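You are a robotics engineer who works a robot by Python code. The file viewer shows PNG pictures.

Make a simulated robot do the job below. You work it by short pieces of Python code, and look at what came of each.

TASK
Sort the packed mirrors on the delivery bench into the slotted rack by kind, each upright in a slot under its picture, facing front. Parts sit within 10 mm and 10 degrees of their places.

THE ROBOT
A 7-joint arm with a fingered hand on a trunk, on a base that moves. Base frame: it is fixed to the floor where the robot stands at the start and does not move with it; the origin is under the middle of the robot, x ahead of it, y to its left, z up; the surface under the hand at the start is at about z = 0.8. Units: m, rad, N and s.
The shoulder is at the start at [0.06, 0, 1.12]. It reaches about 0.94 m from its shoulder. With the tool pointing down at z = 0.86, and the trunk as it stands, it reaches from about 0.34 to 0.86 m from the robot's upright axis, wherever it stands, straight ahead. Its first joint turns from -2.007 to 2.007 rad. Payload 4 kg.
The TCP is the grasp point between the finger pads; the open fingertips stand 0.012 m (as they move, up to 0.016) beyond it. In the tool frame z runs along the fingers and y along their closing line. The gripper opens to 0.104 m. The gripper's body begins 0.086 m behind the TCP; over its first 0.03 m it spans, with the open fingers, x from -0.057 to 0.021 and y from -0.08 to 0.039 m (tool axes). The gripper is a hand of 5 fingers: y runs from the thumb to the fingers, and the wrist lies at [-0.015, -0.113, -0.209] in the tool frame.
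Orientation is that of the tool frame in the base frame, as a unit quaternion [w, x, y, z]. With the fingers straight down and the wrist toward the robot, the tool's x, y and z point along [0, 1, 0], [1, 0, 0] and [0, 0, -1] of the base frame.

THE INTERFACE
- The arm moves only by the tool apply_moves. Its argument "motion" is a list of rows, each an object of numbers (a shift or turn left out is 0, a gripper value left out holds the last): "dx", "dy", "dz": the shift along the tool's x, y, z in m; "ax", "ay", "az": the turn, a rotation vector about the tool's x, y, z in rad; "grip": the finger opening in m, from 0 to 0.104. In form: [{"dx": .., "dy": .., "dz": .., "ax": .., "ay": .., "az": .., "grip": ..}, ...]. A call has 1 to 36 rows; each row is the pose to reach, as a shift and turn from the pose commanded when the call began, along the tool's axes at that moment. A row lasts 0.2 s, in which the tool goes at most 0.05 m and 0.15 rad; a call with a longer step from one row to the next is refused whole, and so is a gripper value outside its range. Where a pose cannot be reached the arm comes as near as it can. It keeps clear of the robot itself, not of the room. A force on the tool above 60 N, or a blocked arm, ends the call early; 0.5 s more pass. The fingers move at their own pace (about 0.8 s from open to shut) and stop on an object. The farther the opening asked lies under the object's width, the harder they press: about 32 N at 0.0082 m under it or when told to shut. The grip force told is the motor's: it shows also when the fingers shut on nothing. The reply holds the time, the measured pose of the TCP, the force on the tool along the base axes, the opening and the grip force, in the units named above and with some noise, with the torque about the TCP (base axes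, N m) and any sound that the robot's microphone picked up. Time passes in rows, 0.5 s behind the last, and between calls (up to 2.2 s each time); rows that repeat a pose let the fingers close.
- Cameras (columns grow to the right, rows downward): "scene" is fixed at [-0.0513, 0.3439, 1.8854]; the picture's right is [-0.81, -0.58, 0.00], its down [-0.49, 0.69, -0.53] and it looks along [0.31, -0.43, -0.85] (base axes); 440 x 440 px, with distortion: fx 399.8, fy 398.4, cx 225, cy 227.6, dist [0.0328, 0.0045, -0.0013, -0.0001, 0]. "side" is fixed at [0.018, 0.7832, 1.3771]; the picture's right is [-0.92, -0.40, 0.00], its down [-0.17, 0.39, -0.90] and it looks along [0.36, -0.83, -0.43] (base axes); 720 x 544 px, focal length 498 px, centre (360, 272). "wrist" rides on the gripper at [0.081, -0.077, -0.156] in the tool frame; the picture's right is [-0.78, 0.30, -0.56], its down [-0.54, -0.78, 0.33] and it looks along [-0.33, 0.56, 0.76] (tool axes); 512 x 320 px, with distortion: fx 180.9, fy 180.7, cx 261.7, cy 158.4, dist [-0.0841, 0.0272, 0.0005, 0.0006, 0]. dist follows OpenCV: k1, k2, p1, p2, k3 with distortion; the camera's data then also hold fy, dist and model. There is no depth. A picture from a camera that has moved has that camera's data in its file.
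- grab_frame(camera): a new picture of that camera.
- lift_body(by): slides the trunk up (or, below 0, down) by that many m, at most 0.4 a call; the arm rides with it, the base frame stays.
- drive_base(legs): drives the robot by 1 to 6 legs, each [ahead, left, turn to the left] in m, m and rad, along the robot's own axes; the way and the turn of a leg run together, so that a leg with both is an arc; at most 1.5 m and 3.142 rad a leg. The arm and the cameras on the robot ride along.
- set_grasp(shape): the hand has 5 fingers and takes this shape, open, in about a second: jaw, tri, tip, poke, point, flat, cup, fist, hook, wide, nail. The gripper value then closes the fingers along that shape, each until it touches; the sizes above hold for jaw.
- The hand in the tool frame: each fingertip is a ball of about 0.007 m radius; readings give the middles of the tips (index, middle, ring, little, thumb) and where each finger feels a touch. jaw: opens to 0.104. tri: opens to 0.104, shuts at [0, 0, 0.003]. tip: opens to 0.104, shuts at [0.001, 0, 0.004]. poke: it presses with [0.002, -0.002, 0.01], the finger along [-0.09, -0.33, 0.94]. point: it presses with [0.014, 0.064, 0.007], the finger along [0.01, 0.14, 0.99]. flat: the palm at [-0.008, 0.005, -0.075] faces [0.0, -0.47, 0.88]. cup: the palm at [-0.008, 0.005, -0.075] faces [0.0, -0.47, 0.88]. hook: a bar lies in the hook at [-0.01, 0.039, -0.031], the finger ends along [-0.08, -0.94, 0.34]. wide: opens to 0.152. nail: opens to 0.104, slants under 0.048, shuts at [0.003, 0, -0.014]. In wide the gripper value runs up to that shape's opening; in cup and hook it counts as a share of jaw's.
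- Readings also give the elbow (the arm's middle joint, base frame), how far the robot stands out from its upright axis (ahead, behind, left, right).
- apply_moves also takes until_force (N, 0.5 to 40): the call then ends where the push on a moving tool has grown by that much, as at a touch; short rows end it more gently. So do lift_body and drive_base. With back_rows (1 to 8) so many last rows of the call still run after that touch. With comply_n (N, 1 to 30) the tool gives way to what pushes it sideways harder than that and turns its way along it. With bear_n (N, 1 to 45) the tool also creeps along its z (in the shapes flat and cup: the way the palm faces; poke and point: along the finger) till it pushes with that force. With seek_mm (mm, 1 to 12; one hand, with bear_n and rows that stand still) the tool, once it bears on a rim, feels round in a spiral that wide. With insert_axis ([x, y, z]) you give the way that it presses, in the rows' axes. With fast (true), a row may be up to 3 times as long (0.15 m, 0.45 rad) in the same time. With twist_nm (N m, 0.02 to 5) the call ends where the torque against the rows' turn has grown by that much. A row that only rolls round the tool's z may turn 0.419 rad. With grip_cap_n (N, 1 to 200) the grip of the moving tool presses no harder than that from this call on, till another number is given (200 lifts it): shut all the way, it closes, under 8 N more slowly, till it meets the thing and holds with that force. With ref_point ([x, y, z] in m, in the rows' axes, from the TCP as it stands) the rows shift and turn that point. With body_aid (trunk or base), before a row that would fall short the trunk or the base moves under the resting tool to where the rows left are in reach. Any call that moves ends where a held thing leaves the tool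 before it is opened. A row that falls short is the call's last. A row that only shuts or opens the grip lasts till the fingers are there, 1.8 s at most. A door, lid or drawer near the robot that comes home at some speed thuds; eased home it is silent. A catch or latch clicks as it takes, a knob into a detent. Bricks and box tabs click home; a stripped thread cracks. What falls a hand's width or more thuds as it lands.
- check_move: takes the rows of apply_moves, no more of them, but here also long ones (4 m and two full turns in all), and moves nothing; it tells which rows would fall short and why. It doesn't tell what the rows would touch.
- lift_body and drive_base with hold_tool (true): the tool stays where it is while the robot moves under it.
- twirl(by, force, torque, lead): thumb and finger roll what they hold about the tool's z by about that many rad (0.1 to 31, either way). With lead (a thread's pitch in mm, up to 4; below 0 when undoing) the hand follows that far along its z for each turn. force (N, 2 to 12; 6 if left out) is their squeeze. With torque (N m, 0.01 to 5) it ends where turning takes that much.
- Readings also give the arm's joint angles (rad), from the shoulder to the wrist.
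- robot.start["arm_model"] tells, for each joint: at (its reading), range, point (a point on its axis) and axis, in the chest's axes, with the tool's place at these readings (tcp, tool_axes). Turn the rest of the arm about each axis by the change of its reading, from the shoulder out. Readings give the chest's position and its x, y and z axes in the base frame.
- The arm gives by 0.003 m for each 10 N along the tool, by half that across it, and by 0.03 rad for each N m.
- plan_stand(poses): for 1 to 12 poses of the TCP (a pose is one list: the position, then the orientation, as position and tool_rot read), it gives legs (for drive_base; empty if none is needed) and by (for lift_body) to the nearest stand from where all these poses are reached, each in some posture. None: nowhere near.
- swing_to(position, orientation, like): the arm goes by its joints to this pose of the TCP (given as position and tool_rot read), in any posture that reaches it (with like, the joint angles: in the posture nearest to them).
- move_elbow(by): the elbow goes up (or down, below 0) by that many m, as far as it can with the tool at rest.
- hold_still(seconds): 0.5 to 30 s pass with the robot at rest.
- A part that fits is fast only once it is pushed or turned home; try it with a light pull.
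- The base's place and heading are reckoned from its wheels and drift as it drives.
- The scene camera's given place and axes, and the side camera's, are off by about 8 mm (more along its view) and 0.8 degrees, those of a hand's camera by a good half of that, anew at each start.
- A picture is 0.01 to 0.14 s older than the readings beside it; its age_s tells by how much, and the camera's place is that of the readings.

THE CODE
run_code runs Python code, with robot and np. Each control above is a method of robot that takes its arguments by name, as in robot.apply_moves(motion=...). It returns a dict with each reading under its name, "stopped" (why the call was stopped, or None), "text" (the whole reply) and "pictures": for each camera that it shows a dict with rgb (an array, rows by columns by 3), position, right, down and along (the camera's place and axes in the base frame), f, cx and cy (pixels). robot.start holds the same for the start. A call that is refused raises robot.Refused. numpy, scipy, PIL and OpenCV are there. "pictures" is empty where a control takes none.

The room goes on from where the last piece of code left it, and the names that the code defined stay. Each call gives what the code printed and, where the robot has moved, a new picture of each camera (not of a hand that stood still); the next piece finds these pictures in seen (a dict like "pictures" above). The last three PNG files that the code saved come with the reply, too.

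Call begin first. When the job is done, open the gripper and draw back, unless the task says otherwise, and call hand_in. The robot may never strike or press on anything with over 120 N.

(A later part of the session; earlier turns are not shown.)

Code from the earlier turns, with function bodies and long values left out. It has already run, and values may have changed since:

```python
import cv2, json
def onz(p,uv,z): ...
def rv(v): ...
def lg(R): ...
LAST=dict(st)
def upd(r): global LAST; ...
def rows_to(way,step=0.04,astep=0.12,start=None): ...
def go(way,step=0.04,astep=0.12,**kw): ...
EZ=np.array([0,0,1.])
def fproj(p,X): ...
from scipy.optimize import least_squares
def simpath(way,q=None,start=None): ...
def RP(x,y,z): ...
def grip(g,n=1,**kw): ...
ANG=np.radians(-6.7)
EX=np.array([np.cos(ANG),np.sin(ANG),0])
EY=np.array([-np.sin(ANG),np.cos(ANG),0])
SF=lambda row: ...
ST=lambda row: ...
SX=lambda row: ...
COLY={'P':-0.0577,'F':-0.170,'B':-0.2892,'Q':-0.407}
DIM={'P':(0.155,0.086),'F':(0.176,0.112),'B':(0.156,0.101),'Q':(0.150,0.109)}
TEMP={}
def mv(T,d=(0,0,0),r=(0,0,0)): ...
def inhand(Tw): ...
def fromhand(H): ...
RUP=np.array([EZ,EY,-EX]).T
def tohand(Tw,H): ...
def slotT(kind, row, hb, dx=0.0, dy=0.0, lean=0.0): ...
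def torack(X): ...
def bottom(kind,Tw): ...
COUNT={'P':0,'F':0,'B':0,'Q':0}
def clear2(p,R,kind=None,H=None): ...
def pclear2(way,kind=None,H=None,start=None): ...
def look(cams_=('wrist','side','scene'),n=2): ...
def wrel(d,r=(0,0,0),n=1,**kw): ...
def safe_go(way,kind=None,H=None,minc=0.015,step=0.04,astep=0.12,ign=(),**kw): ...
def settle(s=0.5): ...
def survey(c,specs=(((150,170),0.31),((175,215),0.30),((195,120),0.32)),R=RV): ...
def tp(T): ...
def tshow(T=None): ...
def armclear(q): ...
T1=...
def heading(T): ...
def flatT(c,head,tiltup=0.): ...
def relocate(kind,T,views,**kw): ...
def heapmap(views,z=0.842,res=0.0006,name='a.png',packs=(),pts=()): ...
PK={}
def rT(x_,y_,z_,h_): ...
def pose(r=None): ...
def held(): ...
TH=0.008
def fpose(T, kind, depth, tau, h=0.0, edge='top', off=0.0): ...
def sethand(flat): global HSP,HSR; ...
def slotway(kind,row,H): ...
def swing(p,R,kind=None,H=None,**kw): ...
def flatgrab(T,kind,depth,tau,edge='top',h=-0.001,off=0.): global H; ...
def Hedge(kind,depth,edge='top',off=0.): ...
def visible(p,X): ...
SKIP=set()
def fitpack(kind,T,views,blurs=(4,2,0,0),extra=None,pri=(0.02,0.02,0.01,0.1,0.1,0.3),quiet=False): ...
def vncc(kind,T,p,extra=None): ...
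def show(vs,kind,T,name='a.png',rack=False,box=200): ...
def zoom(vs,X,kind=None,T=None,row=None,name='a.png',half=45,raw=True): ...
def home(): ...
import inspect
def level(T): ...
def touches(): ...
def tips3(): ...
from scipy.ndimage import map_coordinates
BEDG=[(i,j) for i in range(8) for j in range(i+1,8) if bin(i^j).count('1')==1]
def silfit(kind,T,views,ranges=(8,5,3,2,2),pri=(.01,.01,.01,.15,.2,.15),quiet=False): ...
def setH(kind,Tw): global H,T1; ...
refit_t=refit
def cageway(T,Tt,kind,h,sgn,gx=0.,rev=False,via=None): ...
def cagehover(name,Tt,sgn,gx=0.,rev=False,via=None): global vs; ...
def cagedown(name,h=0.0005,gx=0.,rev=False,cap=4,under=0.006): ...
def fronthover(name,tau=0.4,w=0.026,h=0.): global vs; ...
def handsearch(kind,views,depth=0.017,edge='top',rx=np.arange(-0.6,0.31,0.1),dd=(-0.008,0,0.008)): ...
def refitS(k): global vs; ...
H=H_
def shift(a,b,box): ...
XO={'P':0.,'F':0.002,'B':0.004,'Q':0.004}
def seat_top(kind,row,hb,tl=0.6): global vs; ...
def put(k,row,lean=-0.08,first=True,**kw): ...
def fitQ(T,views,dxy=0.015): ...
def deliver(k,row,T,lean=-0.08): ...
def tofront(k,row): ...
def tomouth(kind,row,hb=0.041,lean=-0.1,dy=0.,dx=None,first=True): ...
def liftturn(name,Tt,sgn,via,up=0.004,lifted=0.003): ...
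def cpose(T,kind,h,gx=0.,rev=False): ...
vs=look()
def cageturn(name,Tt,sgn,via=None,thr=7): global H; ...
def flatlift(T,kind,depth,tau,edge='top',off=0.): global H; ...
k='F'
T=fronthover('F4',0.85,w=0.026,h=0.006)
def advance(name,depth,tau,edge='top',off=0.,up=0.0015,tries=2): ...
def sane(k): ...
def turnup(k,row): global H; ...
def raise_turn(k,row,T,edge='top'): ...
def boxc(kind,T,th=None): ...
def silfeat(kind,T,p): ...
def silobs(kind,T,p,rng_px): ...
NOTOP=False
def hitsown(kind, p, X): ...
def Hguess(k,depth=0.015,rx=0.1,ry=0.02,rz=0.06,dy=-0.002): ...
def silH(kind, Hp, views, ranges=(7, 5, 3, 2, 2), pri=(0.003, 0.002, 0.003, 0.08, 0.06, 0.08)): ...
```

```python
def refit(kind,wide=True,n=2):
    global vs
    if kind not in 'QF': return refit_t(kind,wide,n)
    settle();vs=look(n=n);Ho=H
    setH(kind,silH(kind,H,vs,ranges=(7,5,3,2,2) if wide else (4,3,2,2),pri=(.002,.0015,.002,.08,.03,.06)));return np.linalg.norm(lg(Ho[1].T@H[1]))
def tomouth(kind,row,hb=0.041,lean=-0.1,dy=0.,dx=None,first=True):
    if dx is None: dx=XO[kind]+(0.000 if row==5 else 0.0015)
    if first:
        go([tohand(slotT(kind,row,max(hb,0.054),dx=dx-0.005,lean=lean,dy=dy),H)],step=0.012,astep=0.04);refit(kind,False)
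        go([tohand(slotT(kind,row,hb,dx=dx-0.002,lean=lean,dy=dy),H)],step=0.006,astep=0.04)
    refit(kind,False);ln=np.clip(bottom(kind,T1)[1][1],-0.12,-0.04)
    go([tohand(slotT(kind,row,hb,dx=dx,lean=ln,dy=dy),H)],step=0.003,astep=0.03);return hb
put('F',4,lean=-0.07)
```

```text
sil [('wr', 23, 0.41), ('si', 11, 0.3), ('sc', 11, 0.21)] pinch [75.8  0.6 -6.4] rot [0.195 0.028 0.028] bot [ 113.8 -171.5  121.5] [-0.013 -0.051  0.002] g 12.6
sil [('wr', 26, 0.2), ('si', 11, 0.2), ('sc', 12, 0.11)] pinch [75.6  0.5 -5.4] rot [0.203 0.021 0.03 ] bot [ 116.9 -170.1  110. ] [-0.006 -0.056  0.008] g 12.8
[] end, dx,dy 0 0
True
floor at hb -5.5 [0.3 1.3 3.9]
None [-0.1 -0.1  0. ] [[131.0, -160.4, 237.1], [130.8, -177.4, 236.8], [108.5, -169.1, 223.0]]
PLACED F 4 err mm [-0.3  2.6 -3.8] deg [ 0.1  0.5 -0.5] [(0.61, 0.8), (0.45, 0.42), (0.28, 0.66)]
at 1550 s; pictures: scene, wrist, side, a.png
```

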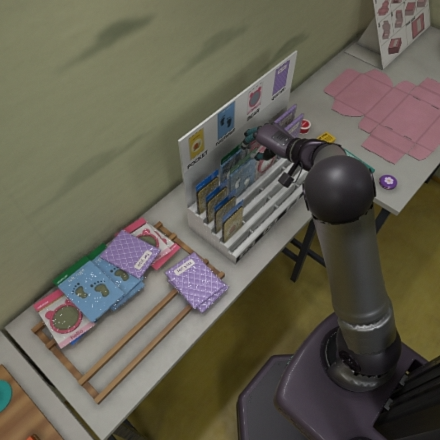

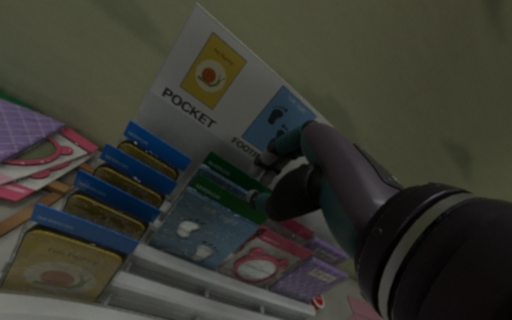

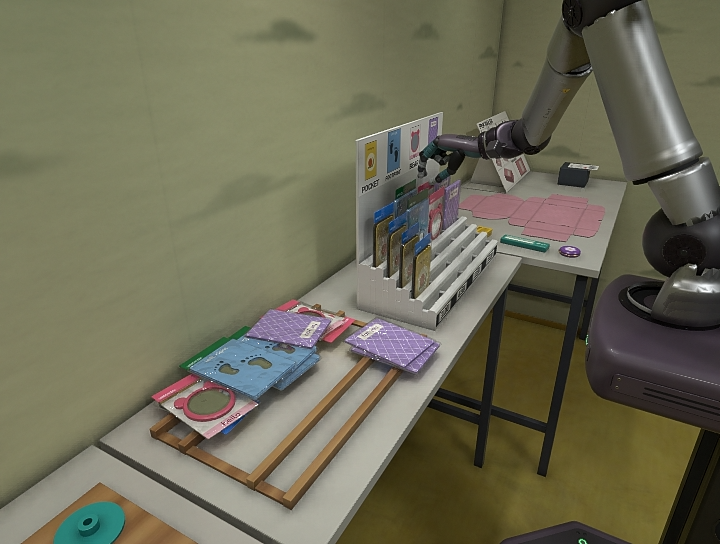

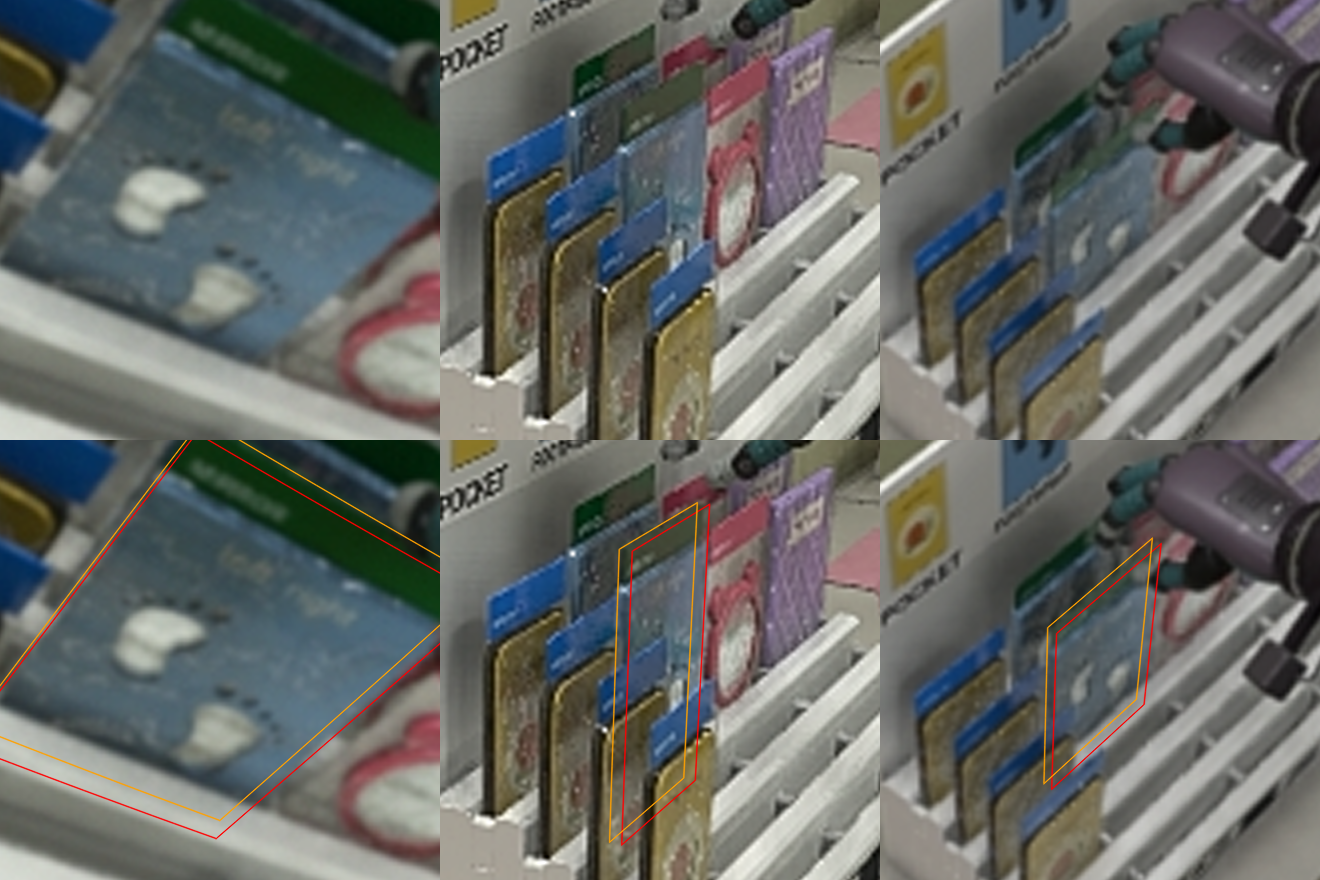

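```python
del PK['F4']
exec(inspect.getsource(seat_top).replace('hb>-0.006','hb>-0.009'))
home();v0=survey(RP(0.04,0.14,0.035),specs=(((190,170),0.32),((150,150),0.33)))+look(['side','scene'])
def labelfit(T,views,dxy=0.012,dh=0.1):
    # the label decides between the repeats of the quilt pattern
    t=TEMP['Q'];ex=(t['pts'][...,0]>0.025);c=[]
    for a in np.arange(-dxy,dxy+1e-6,0.003):
        for b in np.arange(-dxy,dxy+1e-6,0.003):
            Tt_=mv(T,(a,b,0));c.append((sum(vncc('Q',Tt_,v,ex)[0] for v in views),Tt_))
    c.sort(key=lambda t:-t[0]);return fitpack('Q',c[0][1],views,blurs=(2,1,0,0),pri=(.004,.004,.002,.02,.02,.1))
PK['Q2']=('Q',labelfit(rT(0.038,0.122,0.035,-0.15),v0));T=level(PK['Q2'][1])
heapmap(v0,z=0.835,packs=[PK['Q2']])
sethand(False);Tt=rT(0.008,0.14,0.035,np.pi)
tail=[cpose(T,'Q',0.0)]+cageway(T,Tt,'Q',0.0,1,via=(0.03,0.145));print(pclear2(tail[1:],start=tail[0]));sethand(True)
```

```text
swing 0.86 0.073 0.15 [-0.38  0.38 -0.21  1.69 -0.06  0.7   0.89] -> [-0.394, 0.384, -0.223, 1.688, -0.047, 0.703, 0.874]
Q rack [ 46.4 122.3  36.2] head -0.162 n [ 0.034 -0.014  0.999] ncc [0.54, 0.55, 0.57, 0.61]
{'heap': (-0.012, 0), 'P2': (0.017, 17), 'P3': (0.018, 16), 'P4': (0.035, 16)}
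at 1561 s; pictures: scene, wrist, side, a.png
```

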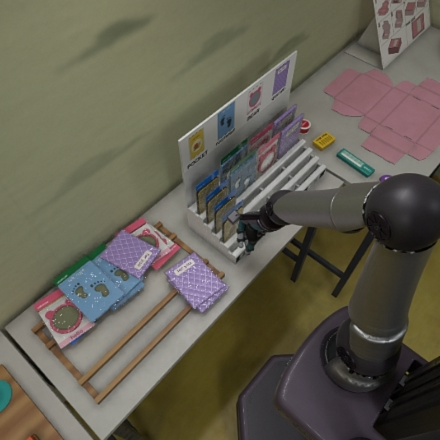

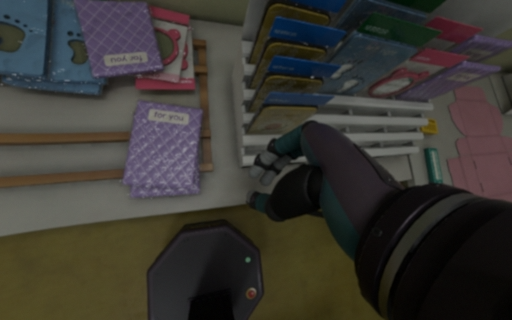

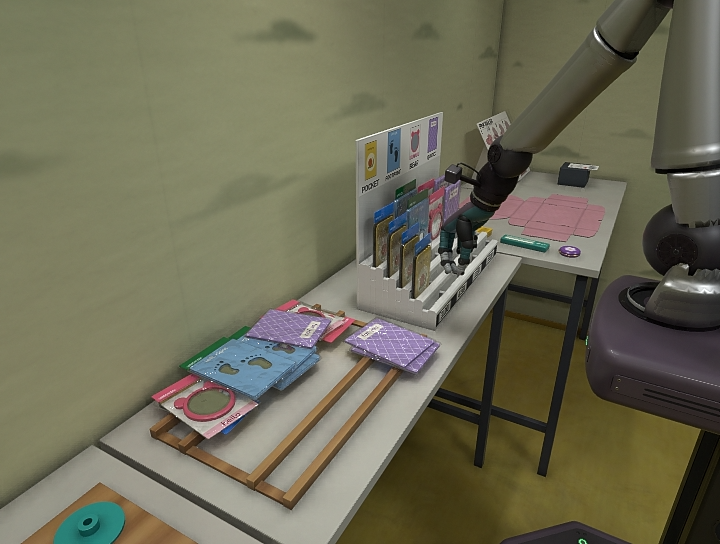

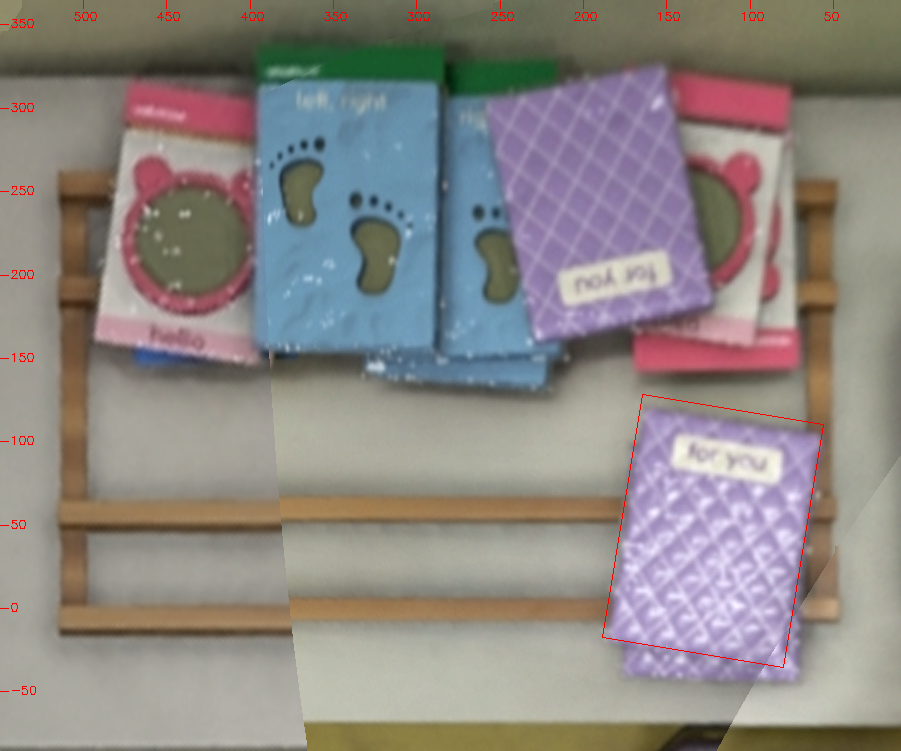

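```python
Tt=rT(0.0,0.143,0.035,2.75)
safe_go([(RP(0.0,0.1,0.26),pose()[1])]);home()
T=cagehover('Q2',Tt,1,via=(0.03,0.14),gx=-0.003)
```

```text
swing 0.89 0.102 0.01 [-0.25  0.38 -0.04  1.68 -0.16  0.71  0.96] -> [-0.258, 0.379, -0.047, 1.684, -0.162, 0.716, 0.96]
{'heap': (-0.012, 0), 'P2': (0.035, 15), 'P3': (0.049, 15), 'rail3': (0.052, 0)}
way score 0.95 [-0.81  1.38 -1.22  2.02 -1.12 -1.64  0.68] 68
Q rack [ 44.4 122.6  35.5] head -0.156 n [ 0.001 -0.018  1.   ] ncc [0.7, 0.59, 0.38, 0]
[-0.682, 0.916, -0.497, 1.613, -0.209, 1.035, 2.14] (array([-0.7916,  1.345 , -1.1852,  2.0173, -1.1396, -1.599 ,  0.665 ]), np.float64(3.274354437152966e-05), np.float64(0.03467575906974279), np.float64(0.4081040780595464))
at 1572 s; pictures: scene, wrist, side, a.png
```

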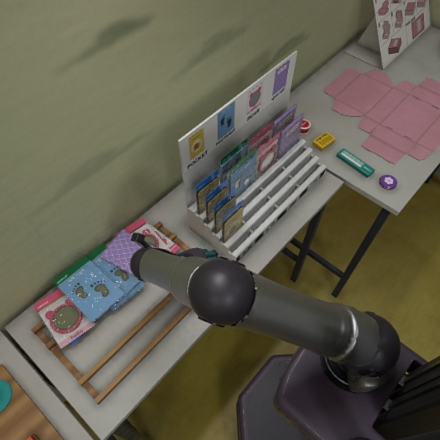

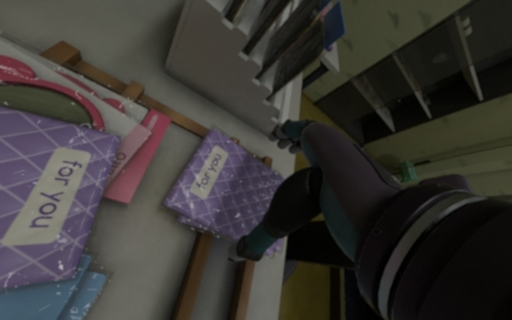

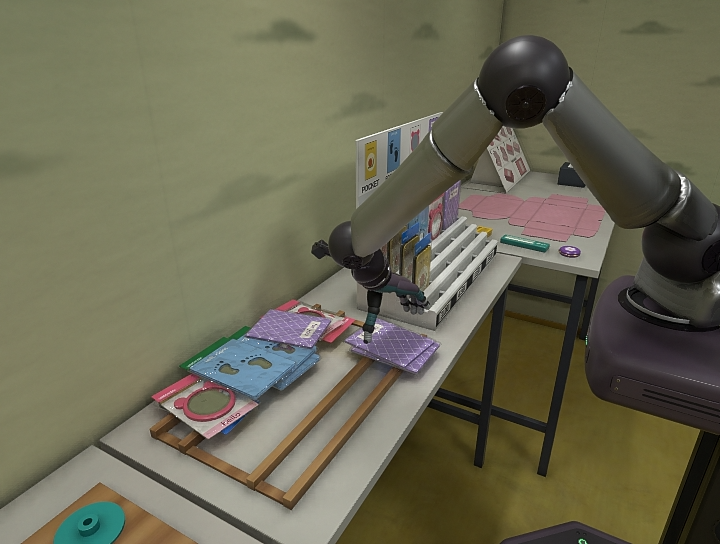

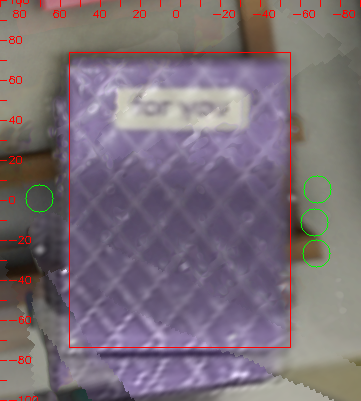

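```python
def cageturn(name,Tt,sgn,via=None,thr=7):
    global H
    k,T=PK[name];T=level(T);H=inhand(T);cur=pose()
    dh=(heading(Tt)-heading(T)+np.pi)%(2*np.pi)-np.pi
    if sgn and dh*sgn<0: dh+=sgn*2*np.pi
    c=T[0].copy();segs=[]
    if via is not None: c=RP(via[0],via[1],0);c[2]=T[0][2];segs.append([flatT(c,heading(T))])
    n=int(np.ceil(abs(dh)/0.5))
    for i in range(n): segs.append([flatT(c,heading(T)+dh*(i+s)/n) for s in np.linspace(0,1,4)[1:]])
    e=Tt[0].copy();e[2]=T[0][2];segs.append([flatT(e,heading(T)+dh)])
    for sg in segs:
        way=[tohand(t_,H) for t_ in sg];q,e_,ac,mm=simpath(way)
        if ac<0.015 or e_>0.002: print('STOP arm',ac,e_);return False
        r=upd(robot.apply_moves(motion=rows_to(way,0.004 if len(sg)==1 else 0.01,0.04,start=cur),until_force=thr));cur=way[-1];settle()
        print('Fz%.1f g%.1f'%(LAST['mean force'][2],LAST['grip_force']),touches(),(tp(sg[-1])[[0,1,4],2]*1000).round(1),'arm %.3f'%armclear(np.array(LAST['joint angles'])))
        c_=fromhand(H);c_[0][2]=T[0][2];PK[name]=(k,c_)
        if r['stopped'] or LAST['mean force'][2]>6: print('STOP',r['stopped']);return False
        if LAST['mean force'][2]>2.5 and tp(sg[-1])[[0,1,4],2].max()<0.002: wrel(EZ*0.0008)
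    return True
def cageopen(name):
    global vs
    k,T=PK[name];grip(DIM[k][1]+0.008);settle();wrel(EZ*0.02,n=3);wrel(EZ*0.06,n=3);settle();vs=look()
    PK[name]=(k,labelfit(level(T),vs,dxy=0.009) if k=='Q' else relocate(k,level(T),vs,dxy=0.012,dh=0.15));show(vs,k,PK[name][1])
cagedown('Q2',h=0.0005,gx=-0.003,cap=2.5,under=0.003)
if LAST['mean force'][2]<4 and cageturn('Q2',Tt,1,via=(0.03,0.14)): cageopen('Q2')
```

```text
w0.1234 g0.1 Fz-0.3 i 69.5,-3.3 | m 68.3,-1.6 | r 69.5,-6.3 | t -69.2,-4.6 h[12.3 11.4 16.9 11.5]
free w0.1234 g0.1 Fz-0.3 i 69.5,-3.3 | m 68.3,-1.6 | r 69.5,-6.3 | t -69.2,-4.6 h[3.  2.3 7.8 3.5]
w0.1069 g1.2 Fz2.0 i 61.6,1.8 >-7.4,-1.3 | m 61.3,2.8 | r 60.6,0.0 >-6.3,2.0 | t -63.3,0.4 >7.1,-0.7 h[-1.4 -1.5  2.1 -0.8]
[[2.1, -61.4], [-15.1, -61.1], [-29.6, -60.3], [-3.4, 63.5]]
in hand: centre [3.6 0.2 0. ] rot [ 0.009  0.051 -0.003]
Fz0.2 g0.3 [1, 1, 0, 0, 1] [-0.9 -0.8 -0.9] arm 0.121
Fz-0.1 g0.0 [1, 0, 0, 0, 1] [-1.2  0.1 -0.3] arm 0.120
Fz2.0 g0.2 [1, 1, 0, 0, 1] [-0.9 -1.1 -0.9] arm 0.121
Fz-0.2 g0.6 [1, 0, 0, 0, 1] [-3.  -0.9 -1.1] arm 0.119
Fz1.8 g1.3 [1, 1, 0, 0, 1] [-3.3 -1.1 -1.6] arm 0.120
Fz2.4 g0.5 [1, 1, 0, 0, 1] [-2.   0.1 -0.5] arm 0.082
Fz2.1 g0.4 [1, 1, 0, 0, 1] [-1.2  1.   0.5] arm 0.034
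Fz2.3 g0.4 [1, 1, 0, 0, 1] [-2.8 -0.6 -1.2] arm 0.057
Q rack [ -1.7 144.9  36.6] head 2.736 n [ 0.005 -0.012  1.   ] ncc [0.81, 0.66, 0]
at 1612 s; pictures: scene, wrist, side, a.png
```

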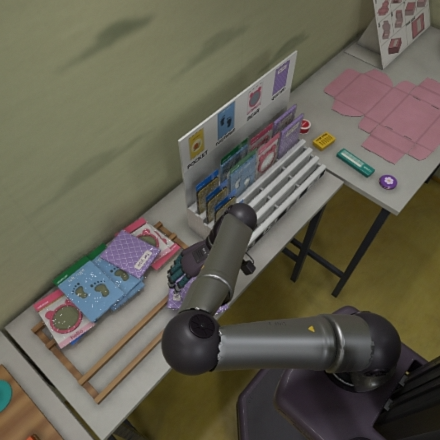

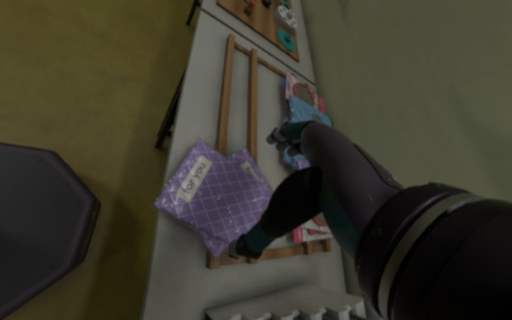

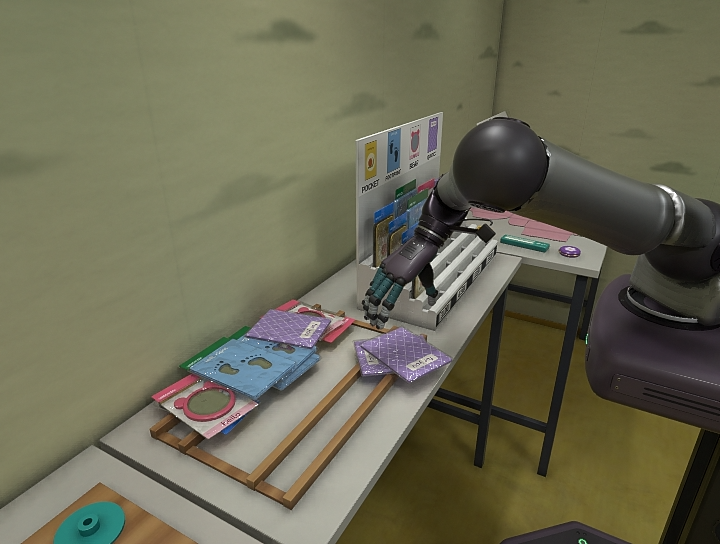

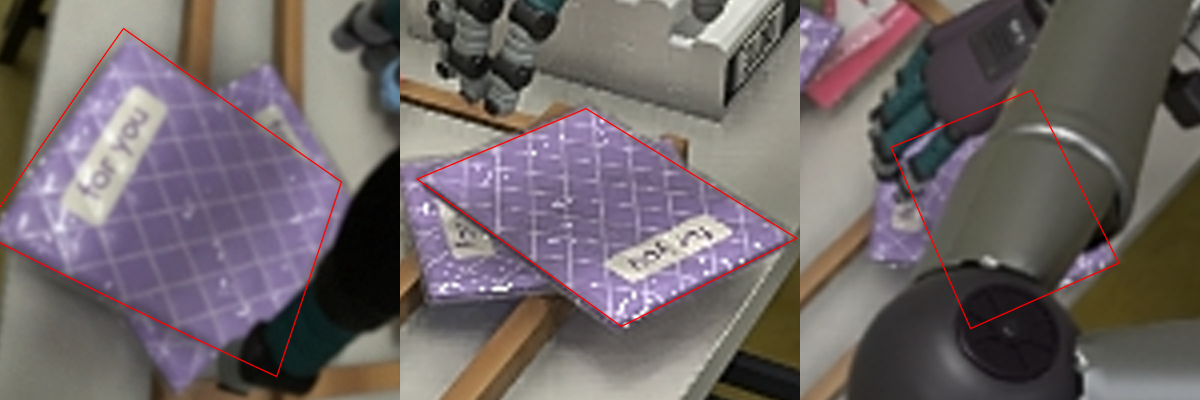

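```python
safe_go([(pose()[0]+EZ*0.06+EY*0.05,pose()[1])],ign=('heap',))
k='Q';tau=0.7;T=fronthover('Q2',tau,w=0.028);show(vs,k,T)
if flatgrab(T,k,0.021,tau,h=0.0) and flatlift(T,k,0.021,tau): print('lifted')
```

```text
swing 1.14 0.088 0.15 [-0.65  0.06 -0.06  2.28 -0.29  0.69 -1.93] -> [-0.691, 0.063, -0.098, 2.286, -0.293, 0.691, -1.929]
Q rack [ -1.3 143.8  35.7] head 2.735 n [ 0.006 -0.01   1.   ] ncc [0.83, 0.72, 0.65, 0.72]
[-0.827, 0.653, -0.265, 2.314, -0.49, 0.077, -1.625]
free [[68.3, 8.7, -19.3], [67.8, -9.8, -18.7], [40.9, 0.8, 14.6]]
w0.0292 g0.1 Fz0.0 i 21.2,4.2 | m 20.5,4.2 | r -7.4,-55.7 | t -22.4,3.2 
w0.0116 g5.7 Fz0.1 i 10.9,3.9 >-0.8,-7.8 | m 11.1,3.4 >-4.0,-1.9 | r -7.1,-64.1 | t -14.0,1.9 >4.2,3.4 
w0.0103 g6.5 Fz-0.2 i 10.0,4.5 >-3.9,-2.7 | m 9.8,3.8 >-6.4,-2.5 | r -4.8,-65.8 | t -12.4,2.0 >6.1,3.5 
w0.0048 g6.2 Fz-0.2 i 8.4,4.2 >-5.9,-0.1 | m 7.5,4.3 >-6.2,-0.3 | r -4.8,-65.8 | t -11.4,2.8 >5.3,0.0 
t1640 w4.3 g13.0 8.6 7.9 4.0* | -7.9 8.0 4.0* | 1.4 -11.3 3.2*
lifted
at 1640 s; pictures: scene, wrist, side, a.png
```

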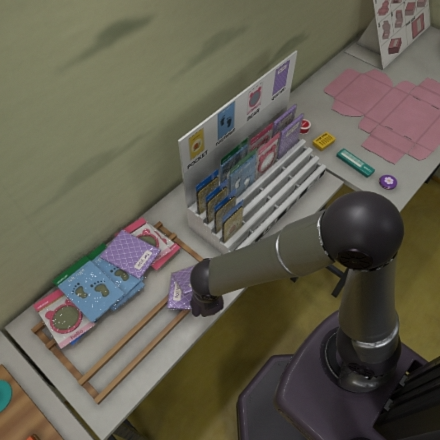

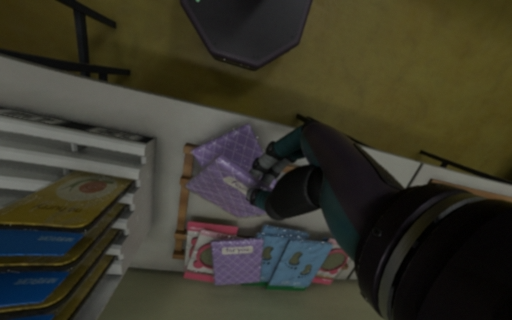

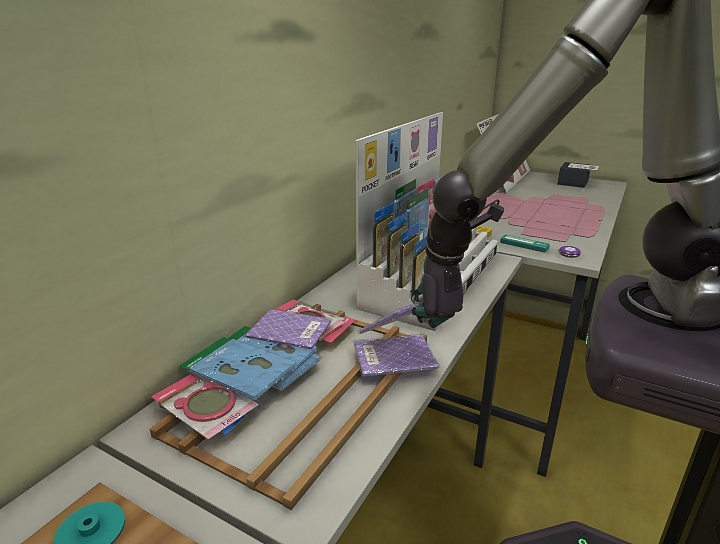

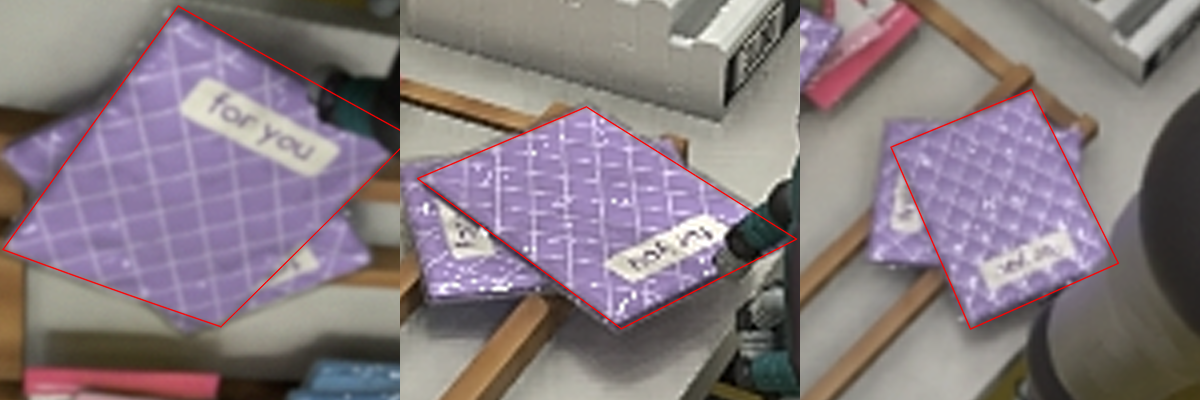

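```python
def refitS(k):
    global vs
    settle();vs=look(n=2)
    if k=='Q': setH(k,silH(k,Hguess(k,0.018,0,0,0,-0.001),vs,ranges=(9,6,4,3,2,2),pri=(.005,.003,.003,.08,.06,.08)));return
    Tq=handsearch(k,vs,rx=np.arange(-0.1,0.21,0.05));setH(k,fitpack(k,Tq,vs,blurs=(3,1.5,0,0),pri=(.01,.01,.01,.15,.2,.15)))
def tofront(k,row):
    safe_go(slotway(k,row,H)[:2],k,H,minc=0.010,step=0.03);refit(k);assert sane(k)
    safe_go(slotway(k,row,H)[2:],k,H,minc=0.005,step=0.02);refit(k)
deliver('Q',3,T)
```

```text
t1643 w4.0 g13.5 8.6 7.9 4.0* | -7.7 6.2 3.7* | 1.4 -11.3 3.2*
swing 0.97 0.07 0.04 [-0.11  0.01  0.08  1.96 -0.22  0.54  0.34] -> [-0.103, 0.012, 0.089, 1.962, -0.213, 0.541, 0.328]
sil [('wr', 33, 0.66), ('si', 35, 0.35), ('sc', 24, 0.35)] pinch [60.  -0.  -5.3] rot [ 0.042 -0.024  0.01 ] bot [ 26.7 156.3 183.8] [-0.009  0.045  0.025] g 13.1
t1648 w3.0 g13.1 10.1 8.6 4.6* | -7.6 7.9 3.8* | 1.4 -11.5 3.4*
sil [('wr', 41, 0.53), ('si', 28, 0.39), ('sc', 22, 0.22)] pinch [61.6  0.1 -5.9] rot [0.059 0.011 0.012] bot [ -23.1 -400.8  110.6] [ 0.003 -0.036 -0.034] g 12.6
sil [('wr', 28, 0.57), ('si', 30, 0.27), ('sc', 23, 0.22)] pinch [61.6 -0.3 -4. ] rot [ 0.082  0.028 -0.01 ] bot [  72.8 -406.8  110.3] [ 0.016 -0.079 -0.017] g 12.3
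t1656 w3.2 g12.3 10.1 8.6 4.6* | -9.2 8.1 5.1* | 1.0 -10.9 3.5*
sil [('wr', 25, 0.65), ('si', 19, 0.39), ('sc', 20, 0.13)] pinch [59.8 -0.1 -3.9] rot [ 0.071  0.021 -0.005] bot [  86.8 -405.9  106.2] [ 0.    -0.089  0.002] g 12.4
sil [('wr', 27, 0.62), ('si', 17, 0.23), ('sc', 21, 0.22)] pinch [59.6  0.2 -3.9] rot [ 0.074  0.017 -0.004] bot [  88.6 -410.1   93.3] [-0.    -0.077  0.011] g 13.0
[] end, dx,dy 0 0
True
floor at hb 0.5 [ 0.1 -2.   3.2]
None [-0.4 -0.1 -0. ] [[102.0, -399.2, 190.4], [103.0, -416.1, 190.1], [77.4, -407.4, 175.2]]
sil [('wrist', 16, 0.34), ('side', 16, 0.15), ('scene', 11, 0.15)]
PLACED Q 3 err mm [ 2.6 -1.3 -5.7] deg [1.3 0.3 0.5]
at 1699 s; pictures: scene, wrist, side, b.png, a.png
```

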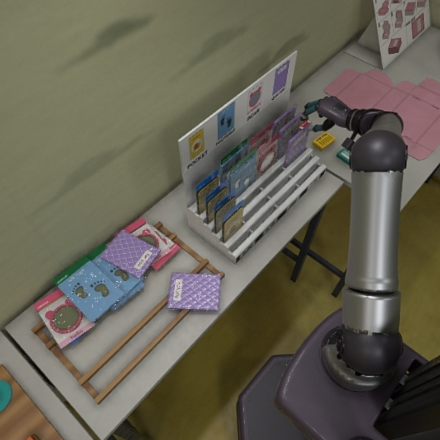

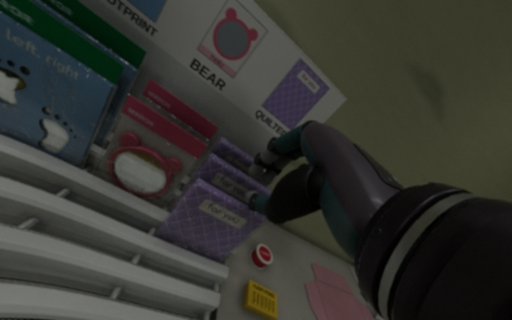

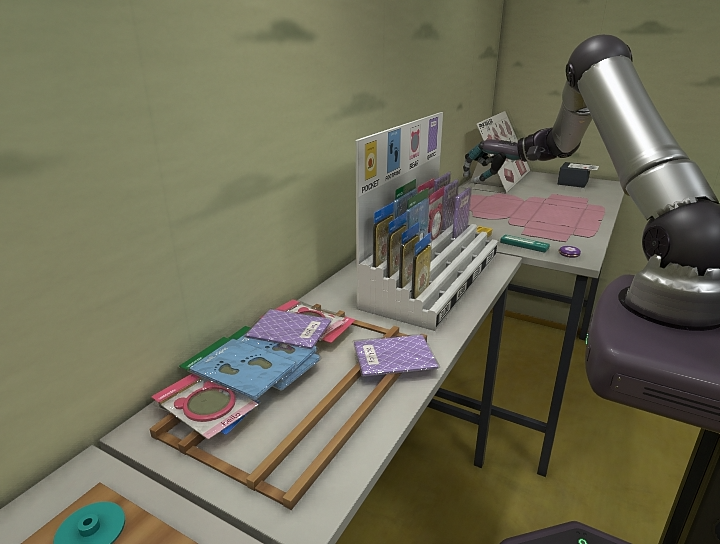

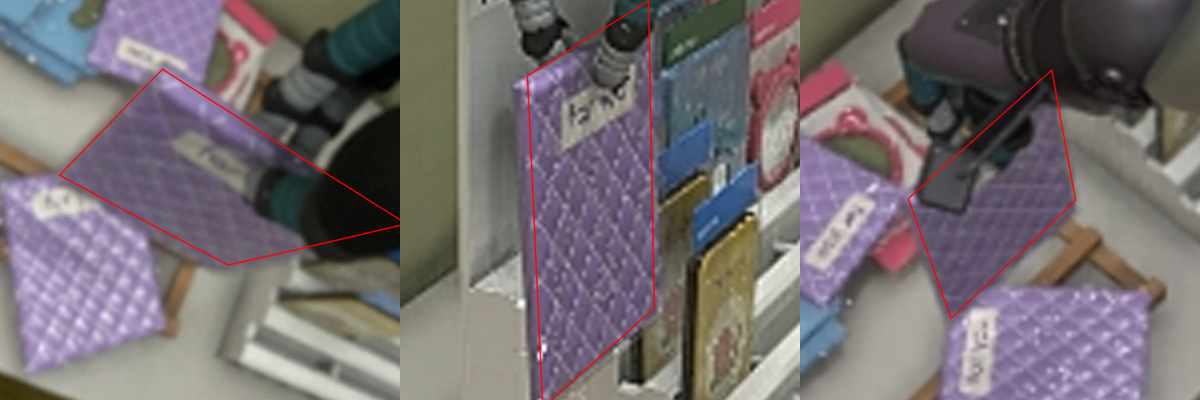

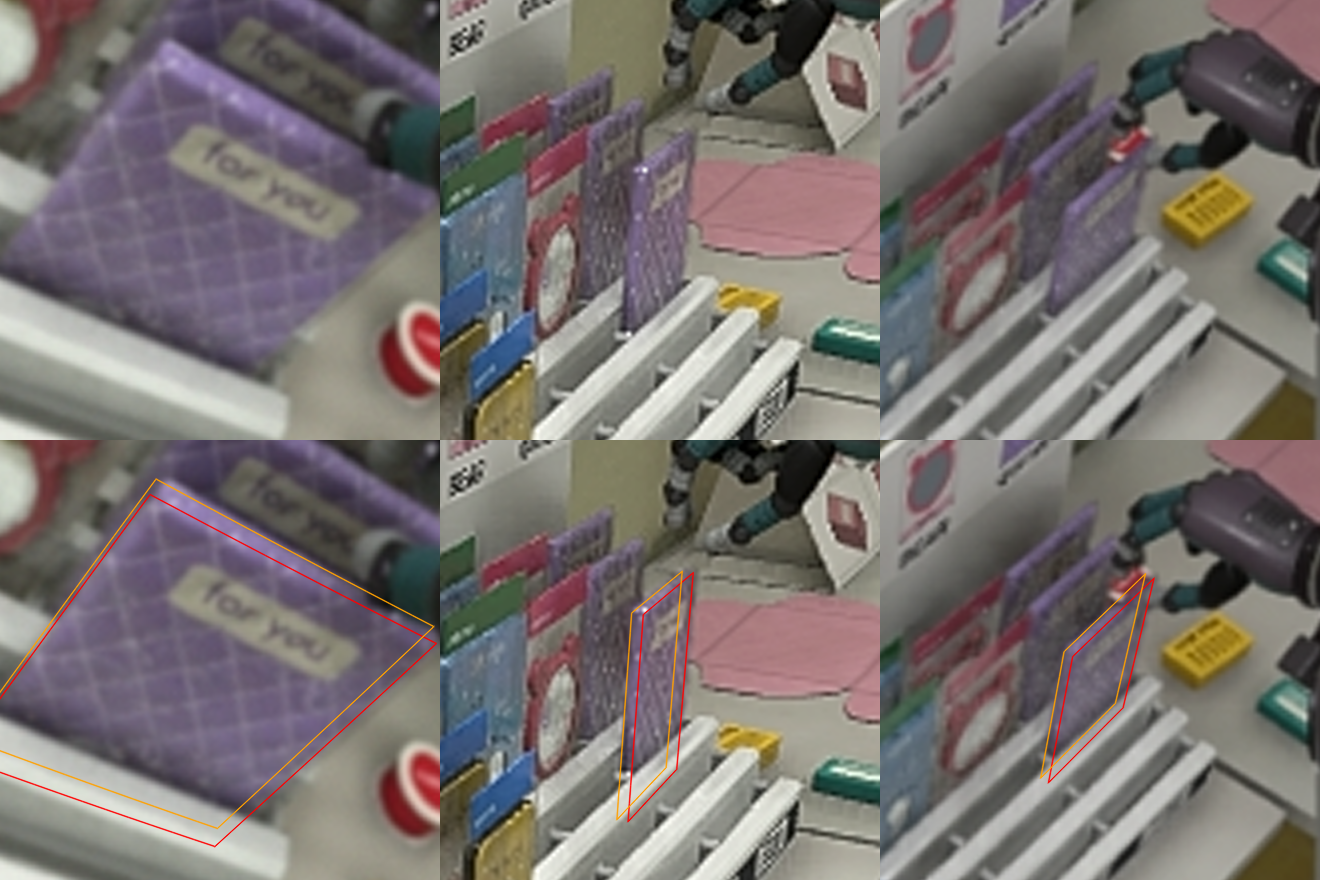

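```python
del PK['Q2']
home();v0=survey(RP(0.04,0.16,0.03),specs=(((190,170),0.32),))+look(['side','scene'])
c=onz(v0[1],(397,356),0.8265);print(torack(c))
best=max([(lambda T_:(sum(vncc('Q',T_,v)[0] for v in v0),T_))(silfit('Q',flatT(c,ANG+h_),v0,ranges=(12,8,5,3,2),pri=(.02,.02,.002,.02,.02,.4),quiet=True)) for h_ in(0.7,0.9,1.1)],key=lambda t:t[0])
PK['Q5']=('Q',labelfit(level(best[1]),v0,dxy=0.003));heapmap(v0,z=0.827,packs=[PK['Q5']],name='b.png')
Tt=rT(0.022,0.23,0.0265,np.pi)
T=cagehover('Q5',Tt,1,via=(0.026,0.23),gx=0.0)
```

```text
swing 0.82 0.064 0.16 [-0.33  0.38 -0.14  1.68 -0.1   0.71  0.92] -> [-0.349, 0.384, -0.164, 1.682, -0.086, 0.712, 0.902]
[0.0098 0.1558 0.0265]
Q rack [ 22.4 146.6  27.3] head 0.686 n [ 0.016 -0.017  1.   ] ncc [0.58, 0.67, 0.61]
{'heap': (-0.012, 0), 'rail2': (0.065, 0), 'rail1': (0.066, 0), 'rail3': (0.068, 0)}
way score 1.01 [-0.8   1.2  -0.97  1.8  -1.39 -1.43  0.57] 67
{'P2': (0.009, 0), 'P3': (0.028, 0), 'heap': (0.038, 1), 'P4': (0.051, 0)} [-1.0529  0.7023 -0.7831  2.0046 -0.3767  0.487   1.6232] 8.615178051075588e-05 0.19184128552796392 0.5673277875659339 every row is in reach
fingertips at the last pose, as now bent (base frame): [[0.326, -0.035, 0.92], [0.312, -0.044, 0.92], [0.3, -0.054, 0.925], [0.285, -0.059, 0.946], [0.247, 0.075, 0.919]]
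Traceback (most recent call last):
  File "code155", line 7, in <module>
    T=cagehover('Q5',Tt,1,via=(0.026,0.23),gx=0.0)
  File "code117", line 19, in cagehover
    reach(tail);settle();v1=look(['wrist'])
    ~~~~~^^^^^^
  File "code104", line 21, in reach
    safe_go(findway(tail)+tail[:1],ign=('heap',),minc=minc)
    ~~~~~~~^^^^^^^^^^^^^^^^^^^^^^^^^^^^^^^^^^^^^^^^^^^^^^^^
  File "code39", line 13, in safe_go
    print(c,q,e,ac,mm,r['text']);raise RuntimeError('path refused')
                                 ^^^^^^^^^^^^^^^^^^^^^^^^^^^^^^^^^^
RuntimeError: path refused
at 1713 s; pictures: scene, wrist, side, b.png
```

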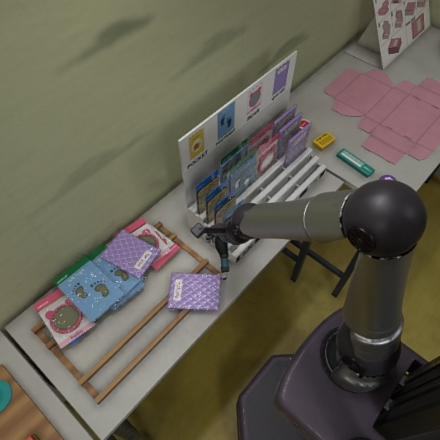

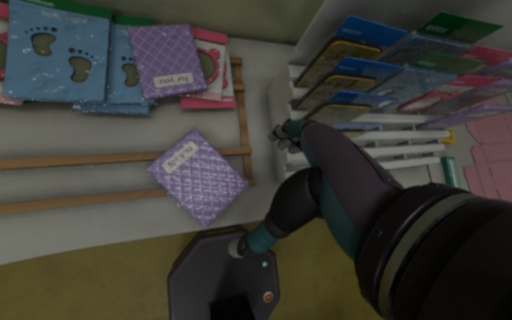

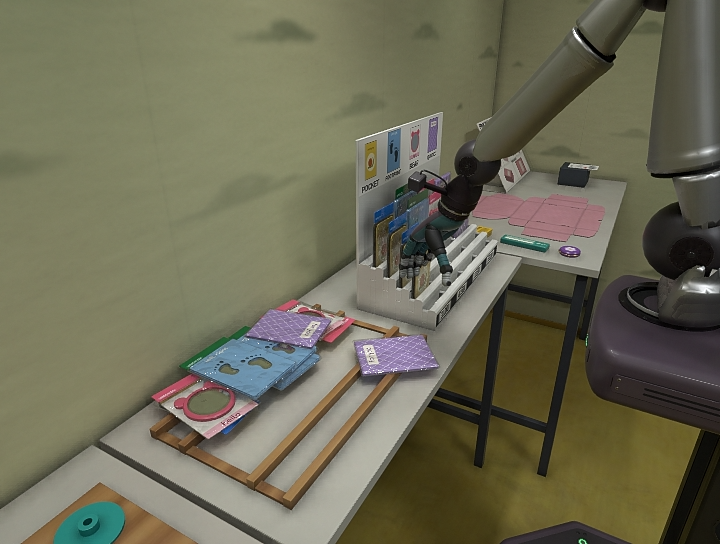

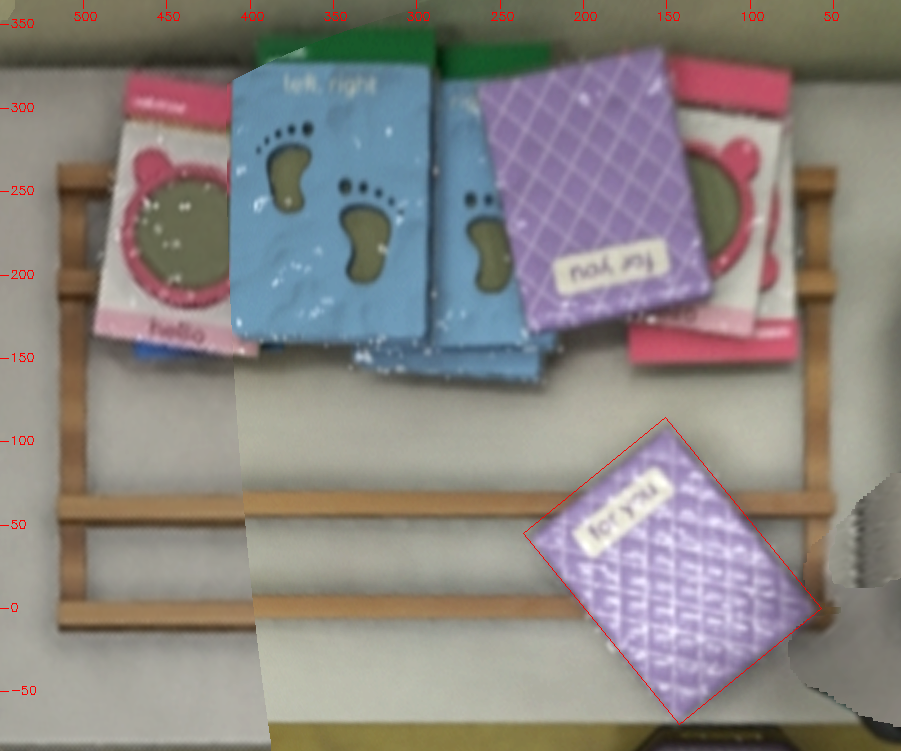

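```python
p,R=pose();print(clear2(p,R)['P2'],touches())
safe_go([(p+EY*0.10-EX*0.01,R)],minc=0.003,step=0.02)
T=cagehover('Q5',Tt,1,via=(0.026,0.23),gx=0.0)
```

```text
0.004717864811245486 [0, 0, 0, 0, 0]
{'heap': (-0.012, 0), 'rail2': (0.065, 0), 'rail1': (0.066, 0), 'rail3': (0.068, 0)}
way score 1.03 [-0.85  1.28 -1.06  1.8  -1.32 -1.52  0.59] 69
Q rack [ 21.9 145.5  26.3] head 0.683 n [ 0.011 -0.024  1.   ] ncc [0.79, 0.77, 0.63, 0.19]
[-0.974, 0.857, -0.684, 1.993, -0.436, 0.365, 1.77] (array([-0.8491,  1.2797, -1.0638,  1.8035, -1.3134, -1.5232,  0.5846]), np.float64(1.3769952021715417e-05), np.float64(0.08136545540553283), np.float64(0.48392477503504416))
at 1718 s; pictures: scene, wrist, side, a.png
```

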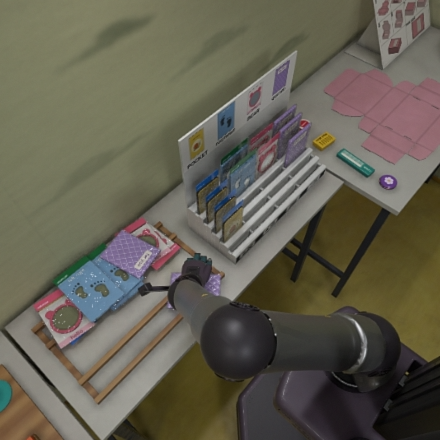

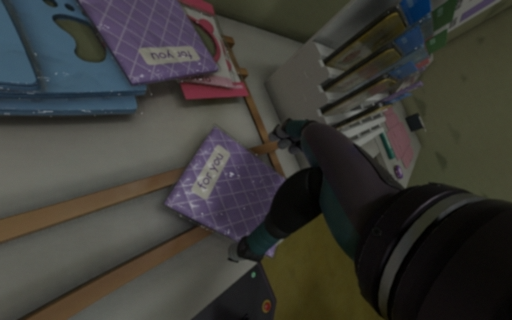

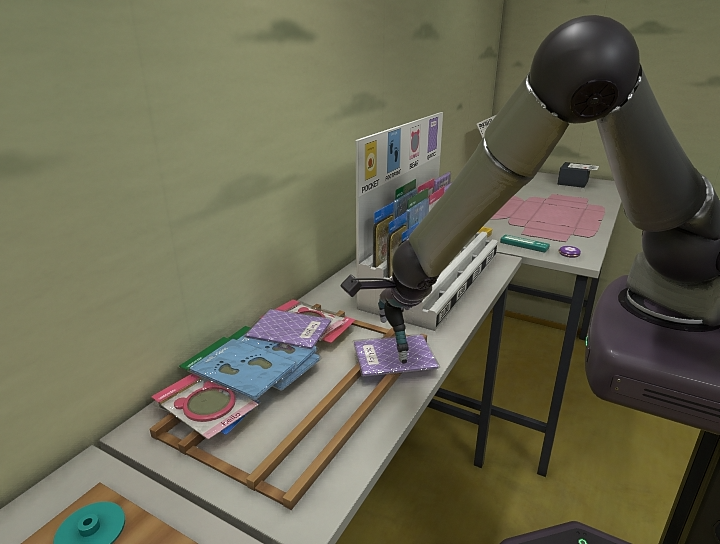

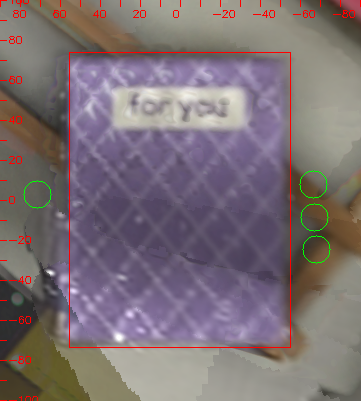

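```python
def cagedown(name,hmin=0.0008,gx=0.,rev=False,cap=2.5,under=0.003):
    k,T=PK[name];T=level(T)
    go([cpose(T,k,0.008,gx,rev)],step=0.008,astep=0.06);settle()
    r=go([cpose(T,k,0.002,gx,rev)],step=0.001,until_force=1.8);settle()
    grip(DIM[k][1]+0.004);settle();h=tp(T)[[0,1,4],2];e=hmin+0.0012-h.min();print('before',(h*1000).round(1),touches())
    if abs(e)>0.0005: wrel(EZ*np.clip(e,-0.003,0.003));settle()
    grip(DIM[k][1]-under,grip_cap_n=cap);settle(1.0);tshow(T);print((tp(T)[[0,1,2,4],:2]*1000).round(1).tolist())
cagedown('Q5')
if LAST['mean force'][2]<4 and cageturn('Q5',Tt,1,via=(0.026,0.23)): cageopen('Q5')
```

```text
before [4.4 3.9 3.6] [0, 0, 0, 0, 0]
w0.0988 g1.1 Fz1.5 i 59.9,1.6 >-5.6,1.4 | m 60.7,3.0 | r 59.3,0.3 | t -62.2,1.1 >7.5,0.7 h[2.7 2.1 5.6 1.1]
[[7.2, -60.9], [-10.4, -61.7], [-26.5, -60.3], [0.6, 61.2]]
in hand: centre [-0.  -1.1  3.4] rot [0.019 0.047 0.002]
Fz2.0 g0.5 [1, 1, 1, 0, 1] [2.  2.3 1.5] arm 0.113
Fz2.6 g0.6 [1, 0, 1, 0, 1] [1.4 0.7 0.3] arm 0.112
Fz1.7 g0.1 [1, 1, 1, 0, 1] [2.4 1.6 1.7] arm 0.113
Fz2.2 g1.0 [1, 0, 1, 0, 1] [2.8 2.3 1.7] arm 0.114
Fz2.5 g0.1 [1, 0, 1, 0, 1] [2.9 1.9 0.9] arm 0.107
Fz2.0 g0.5 [1, 1, 0, 0, 1] [3.7 2.6 1.2] arm 0.079
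Fz2.2 g0.4 [1, 1, 0, 0, 1] [3.4 2.4 1. ] arm 0.080
Q rack [ 22.7 232.8  26.7] head 3.052 n [ 0.017 -0.011  1.   ] ncc [0.8, 0.66, 0.34]
at 1758 s; pictures: scene, wrist, side, a.png
```

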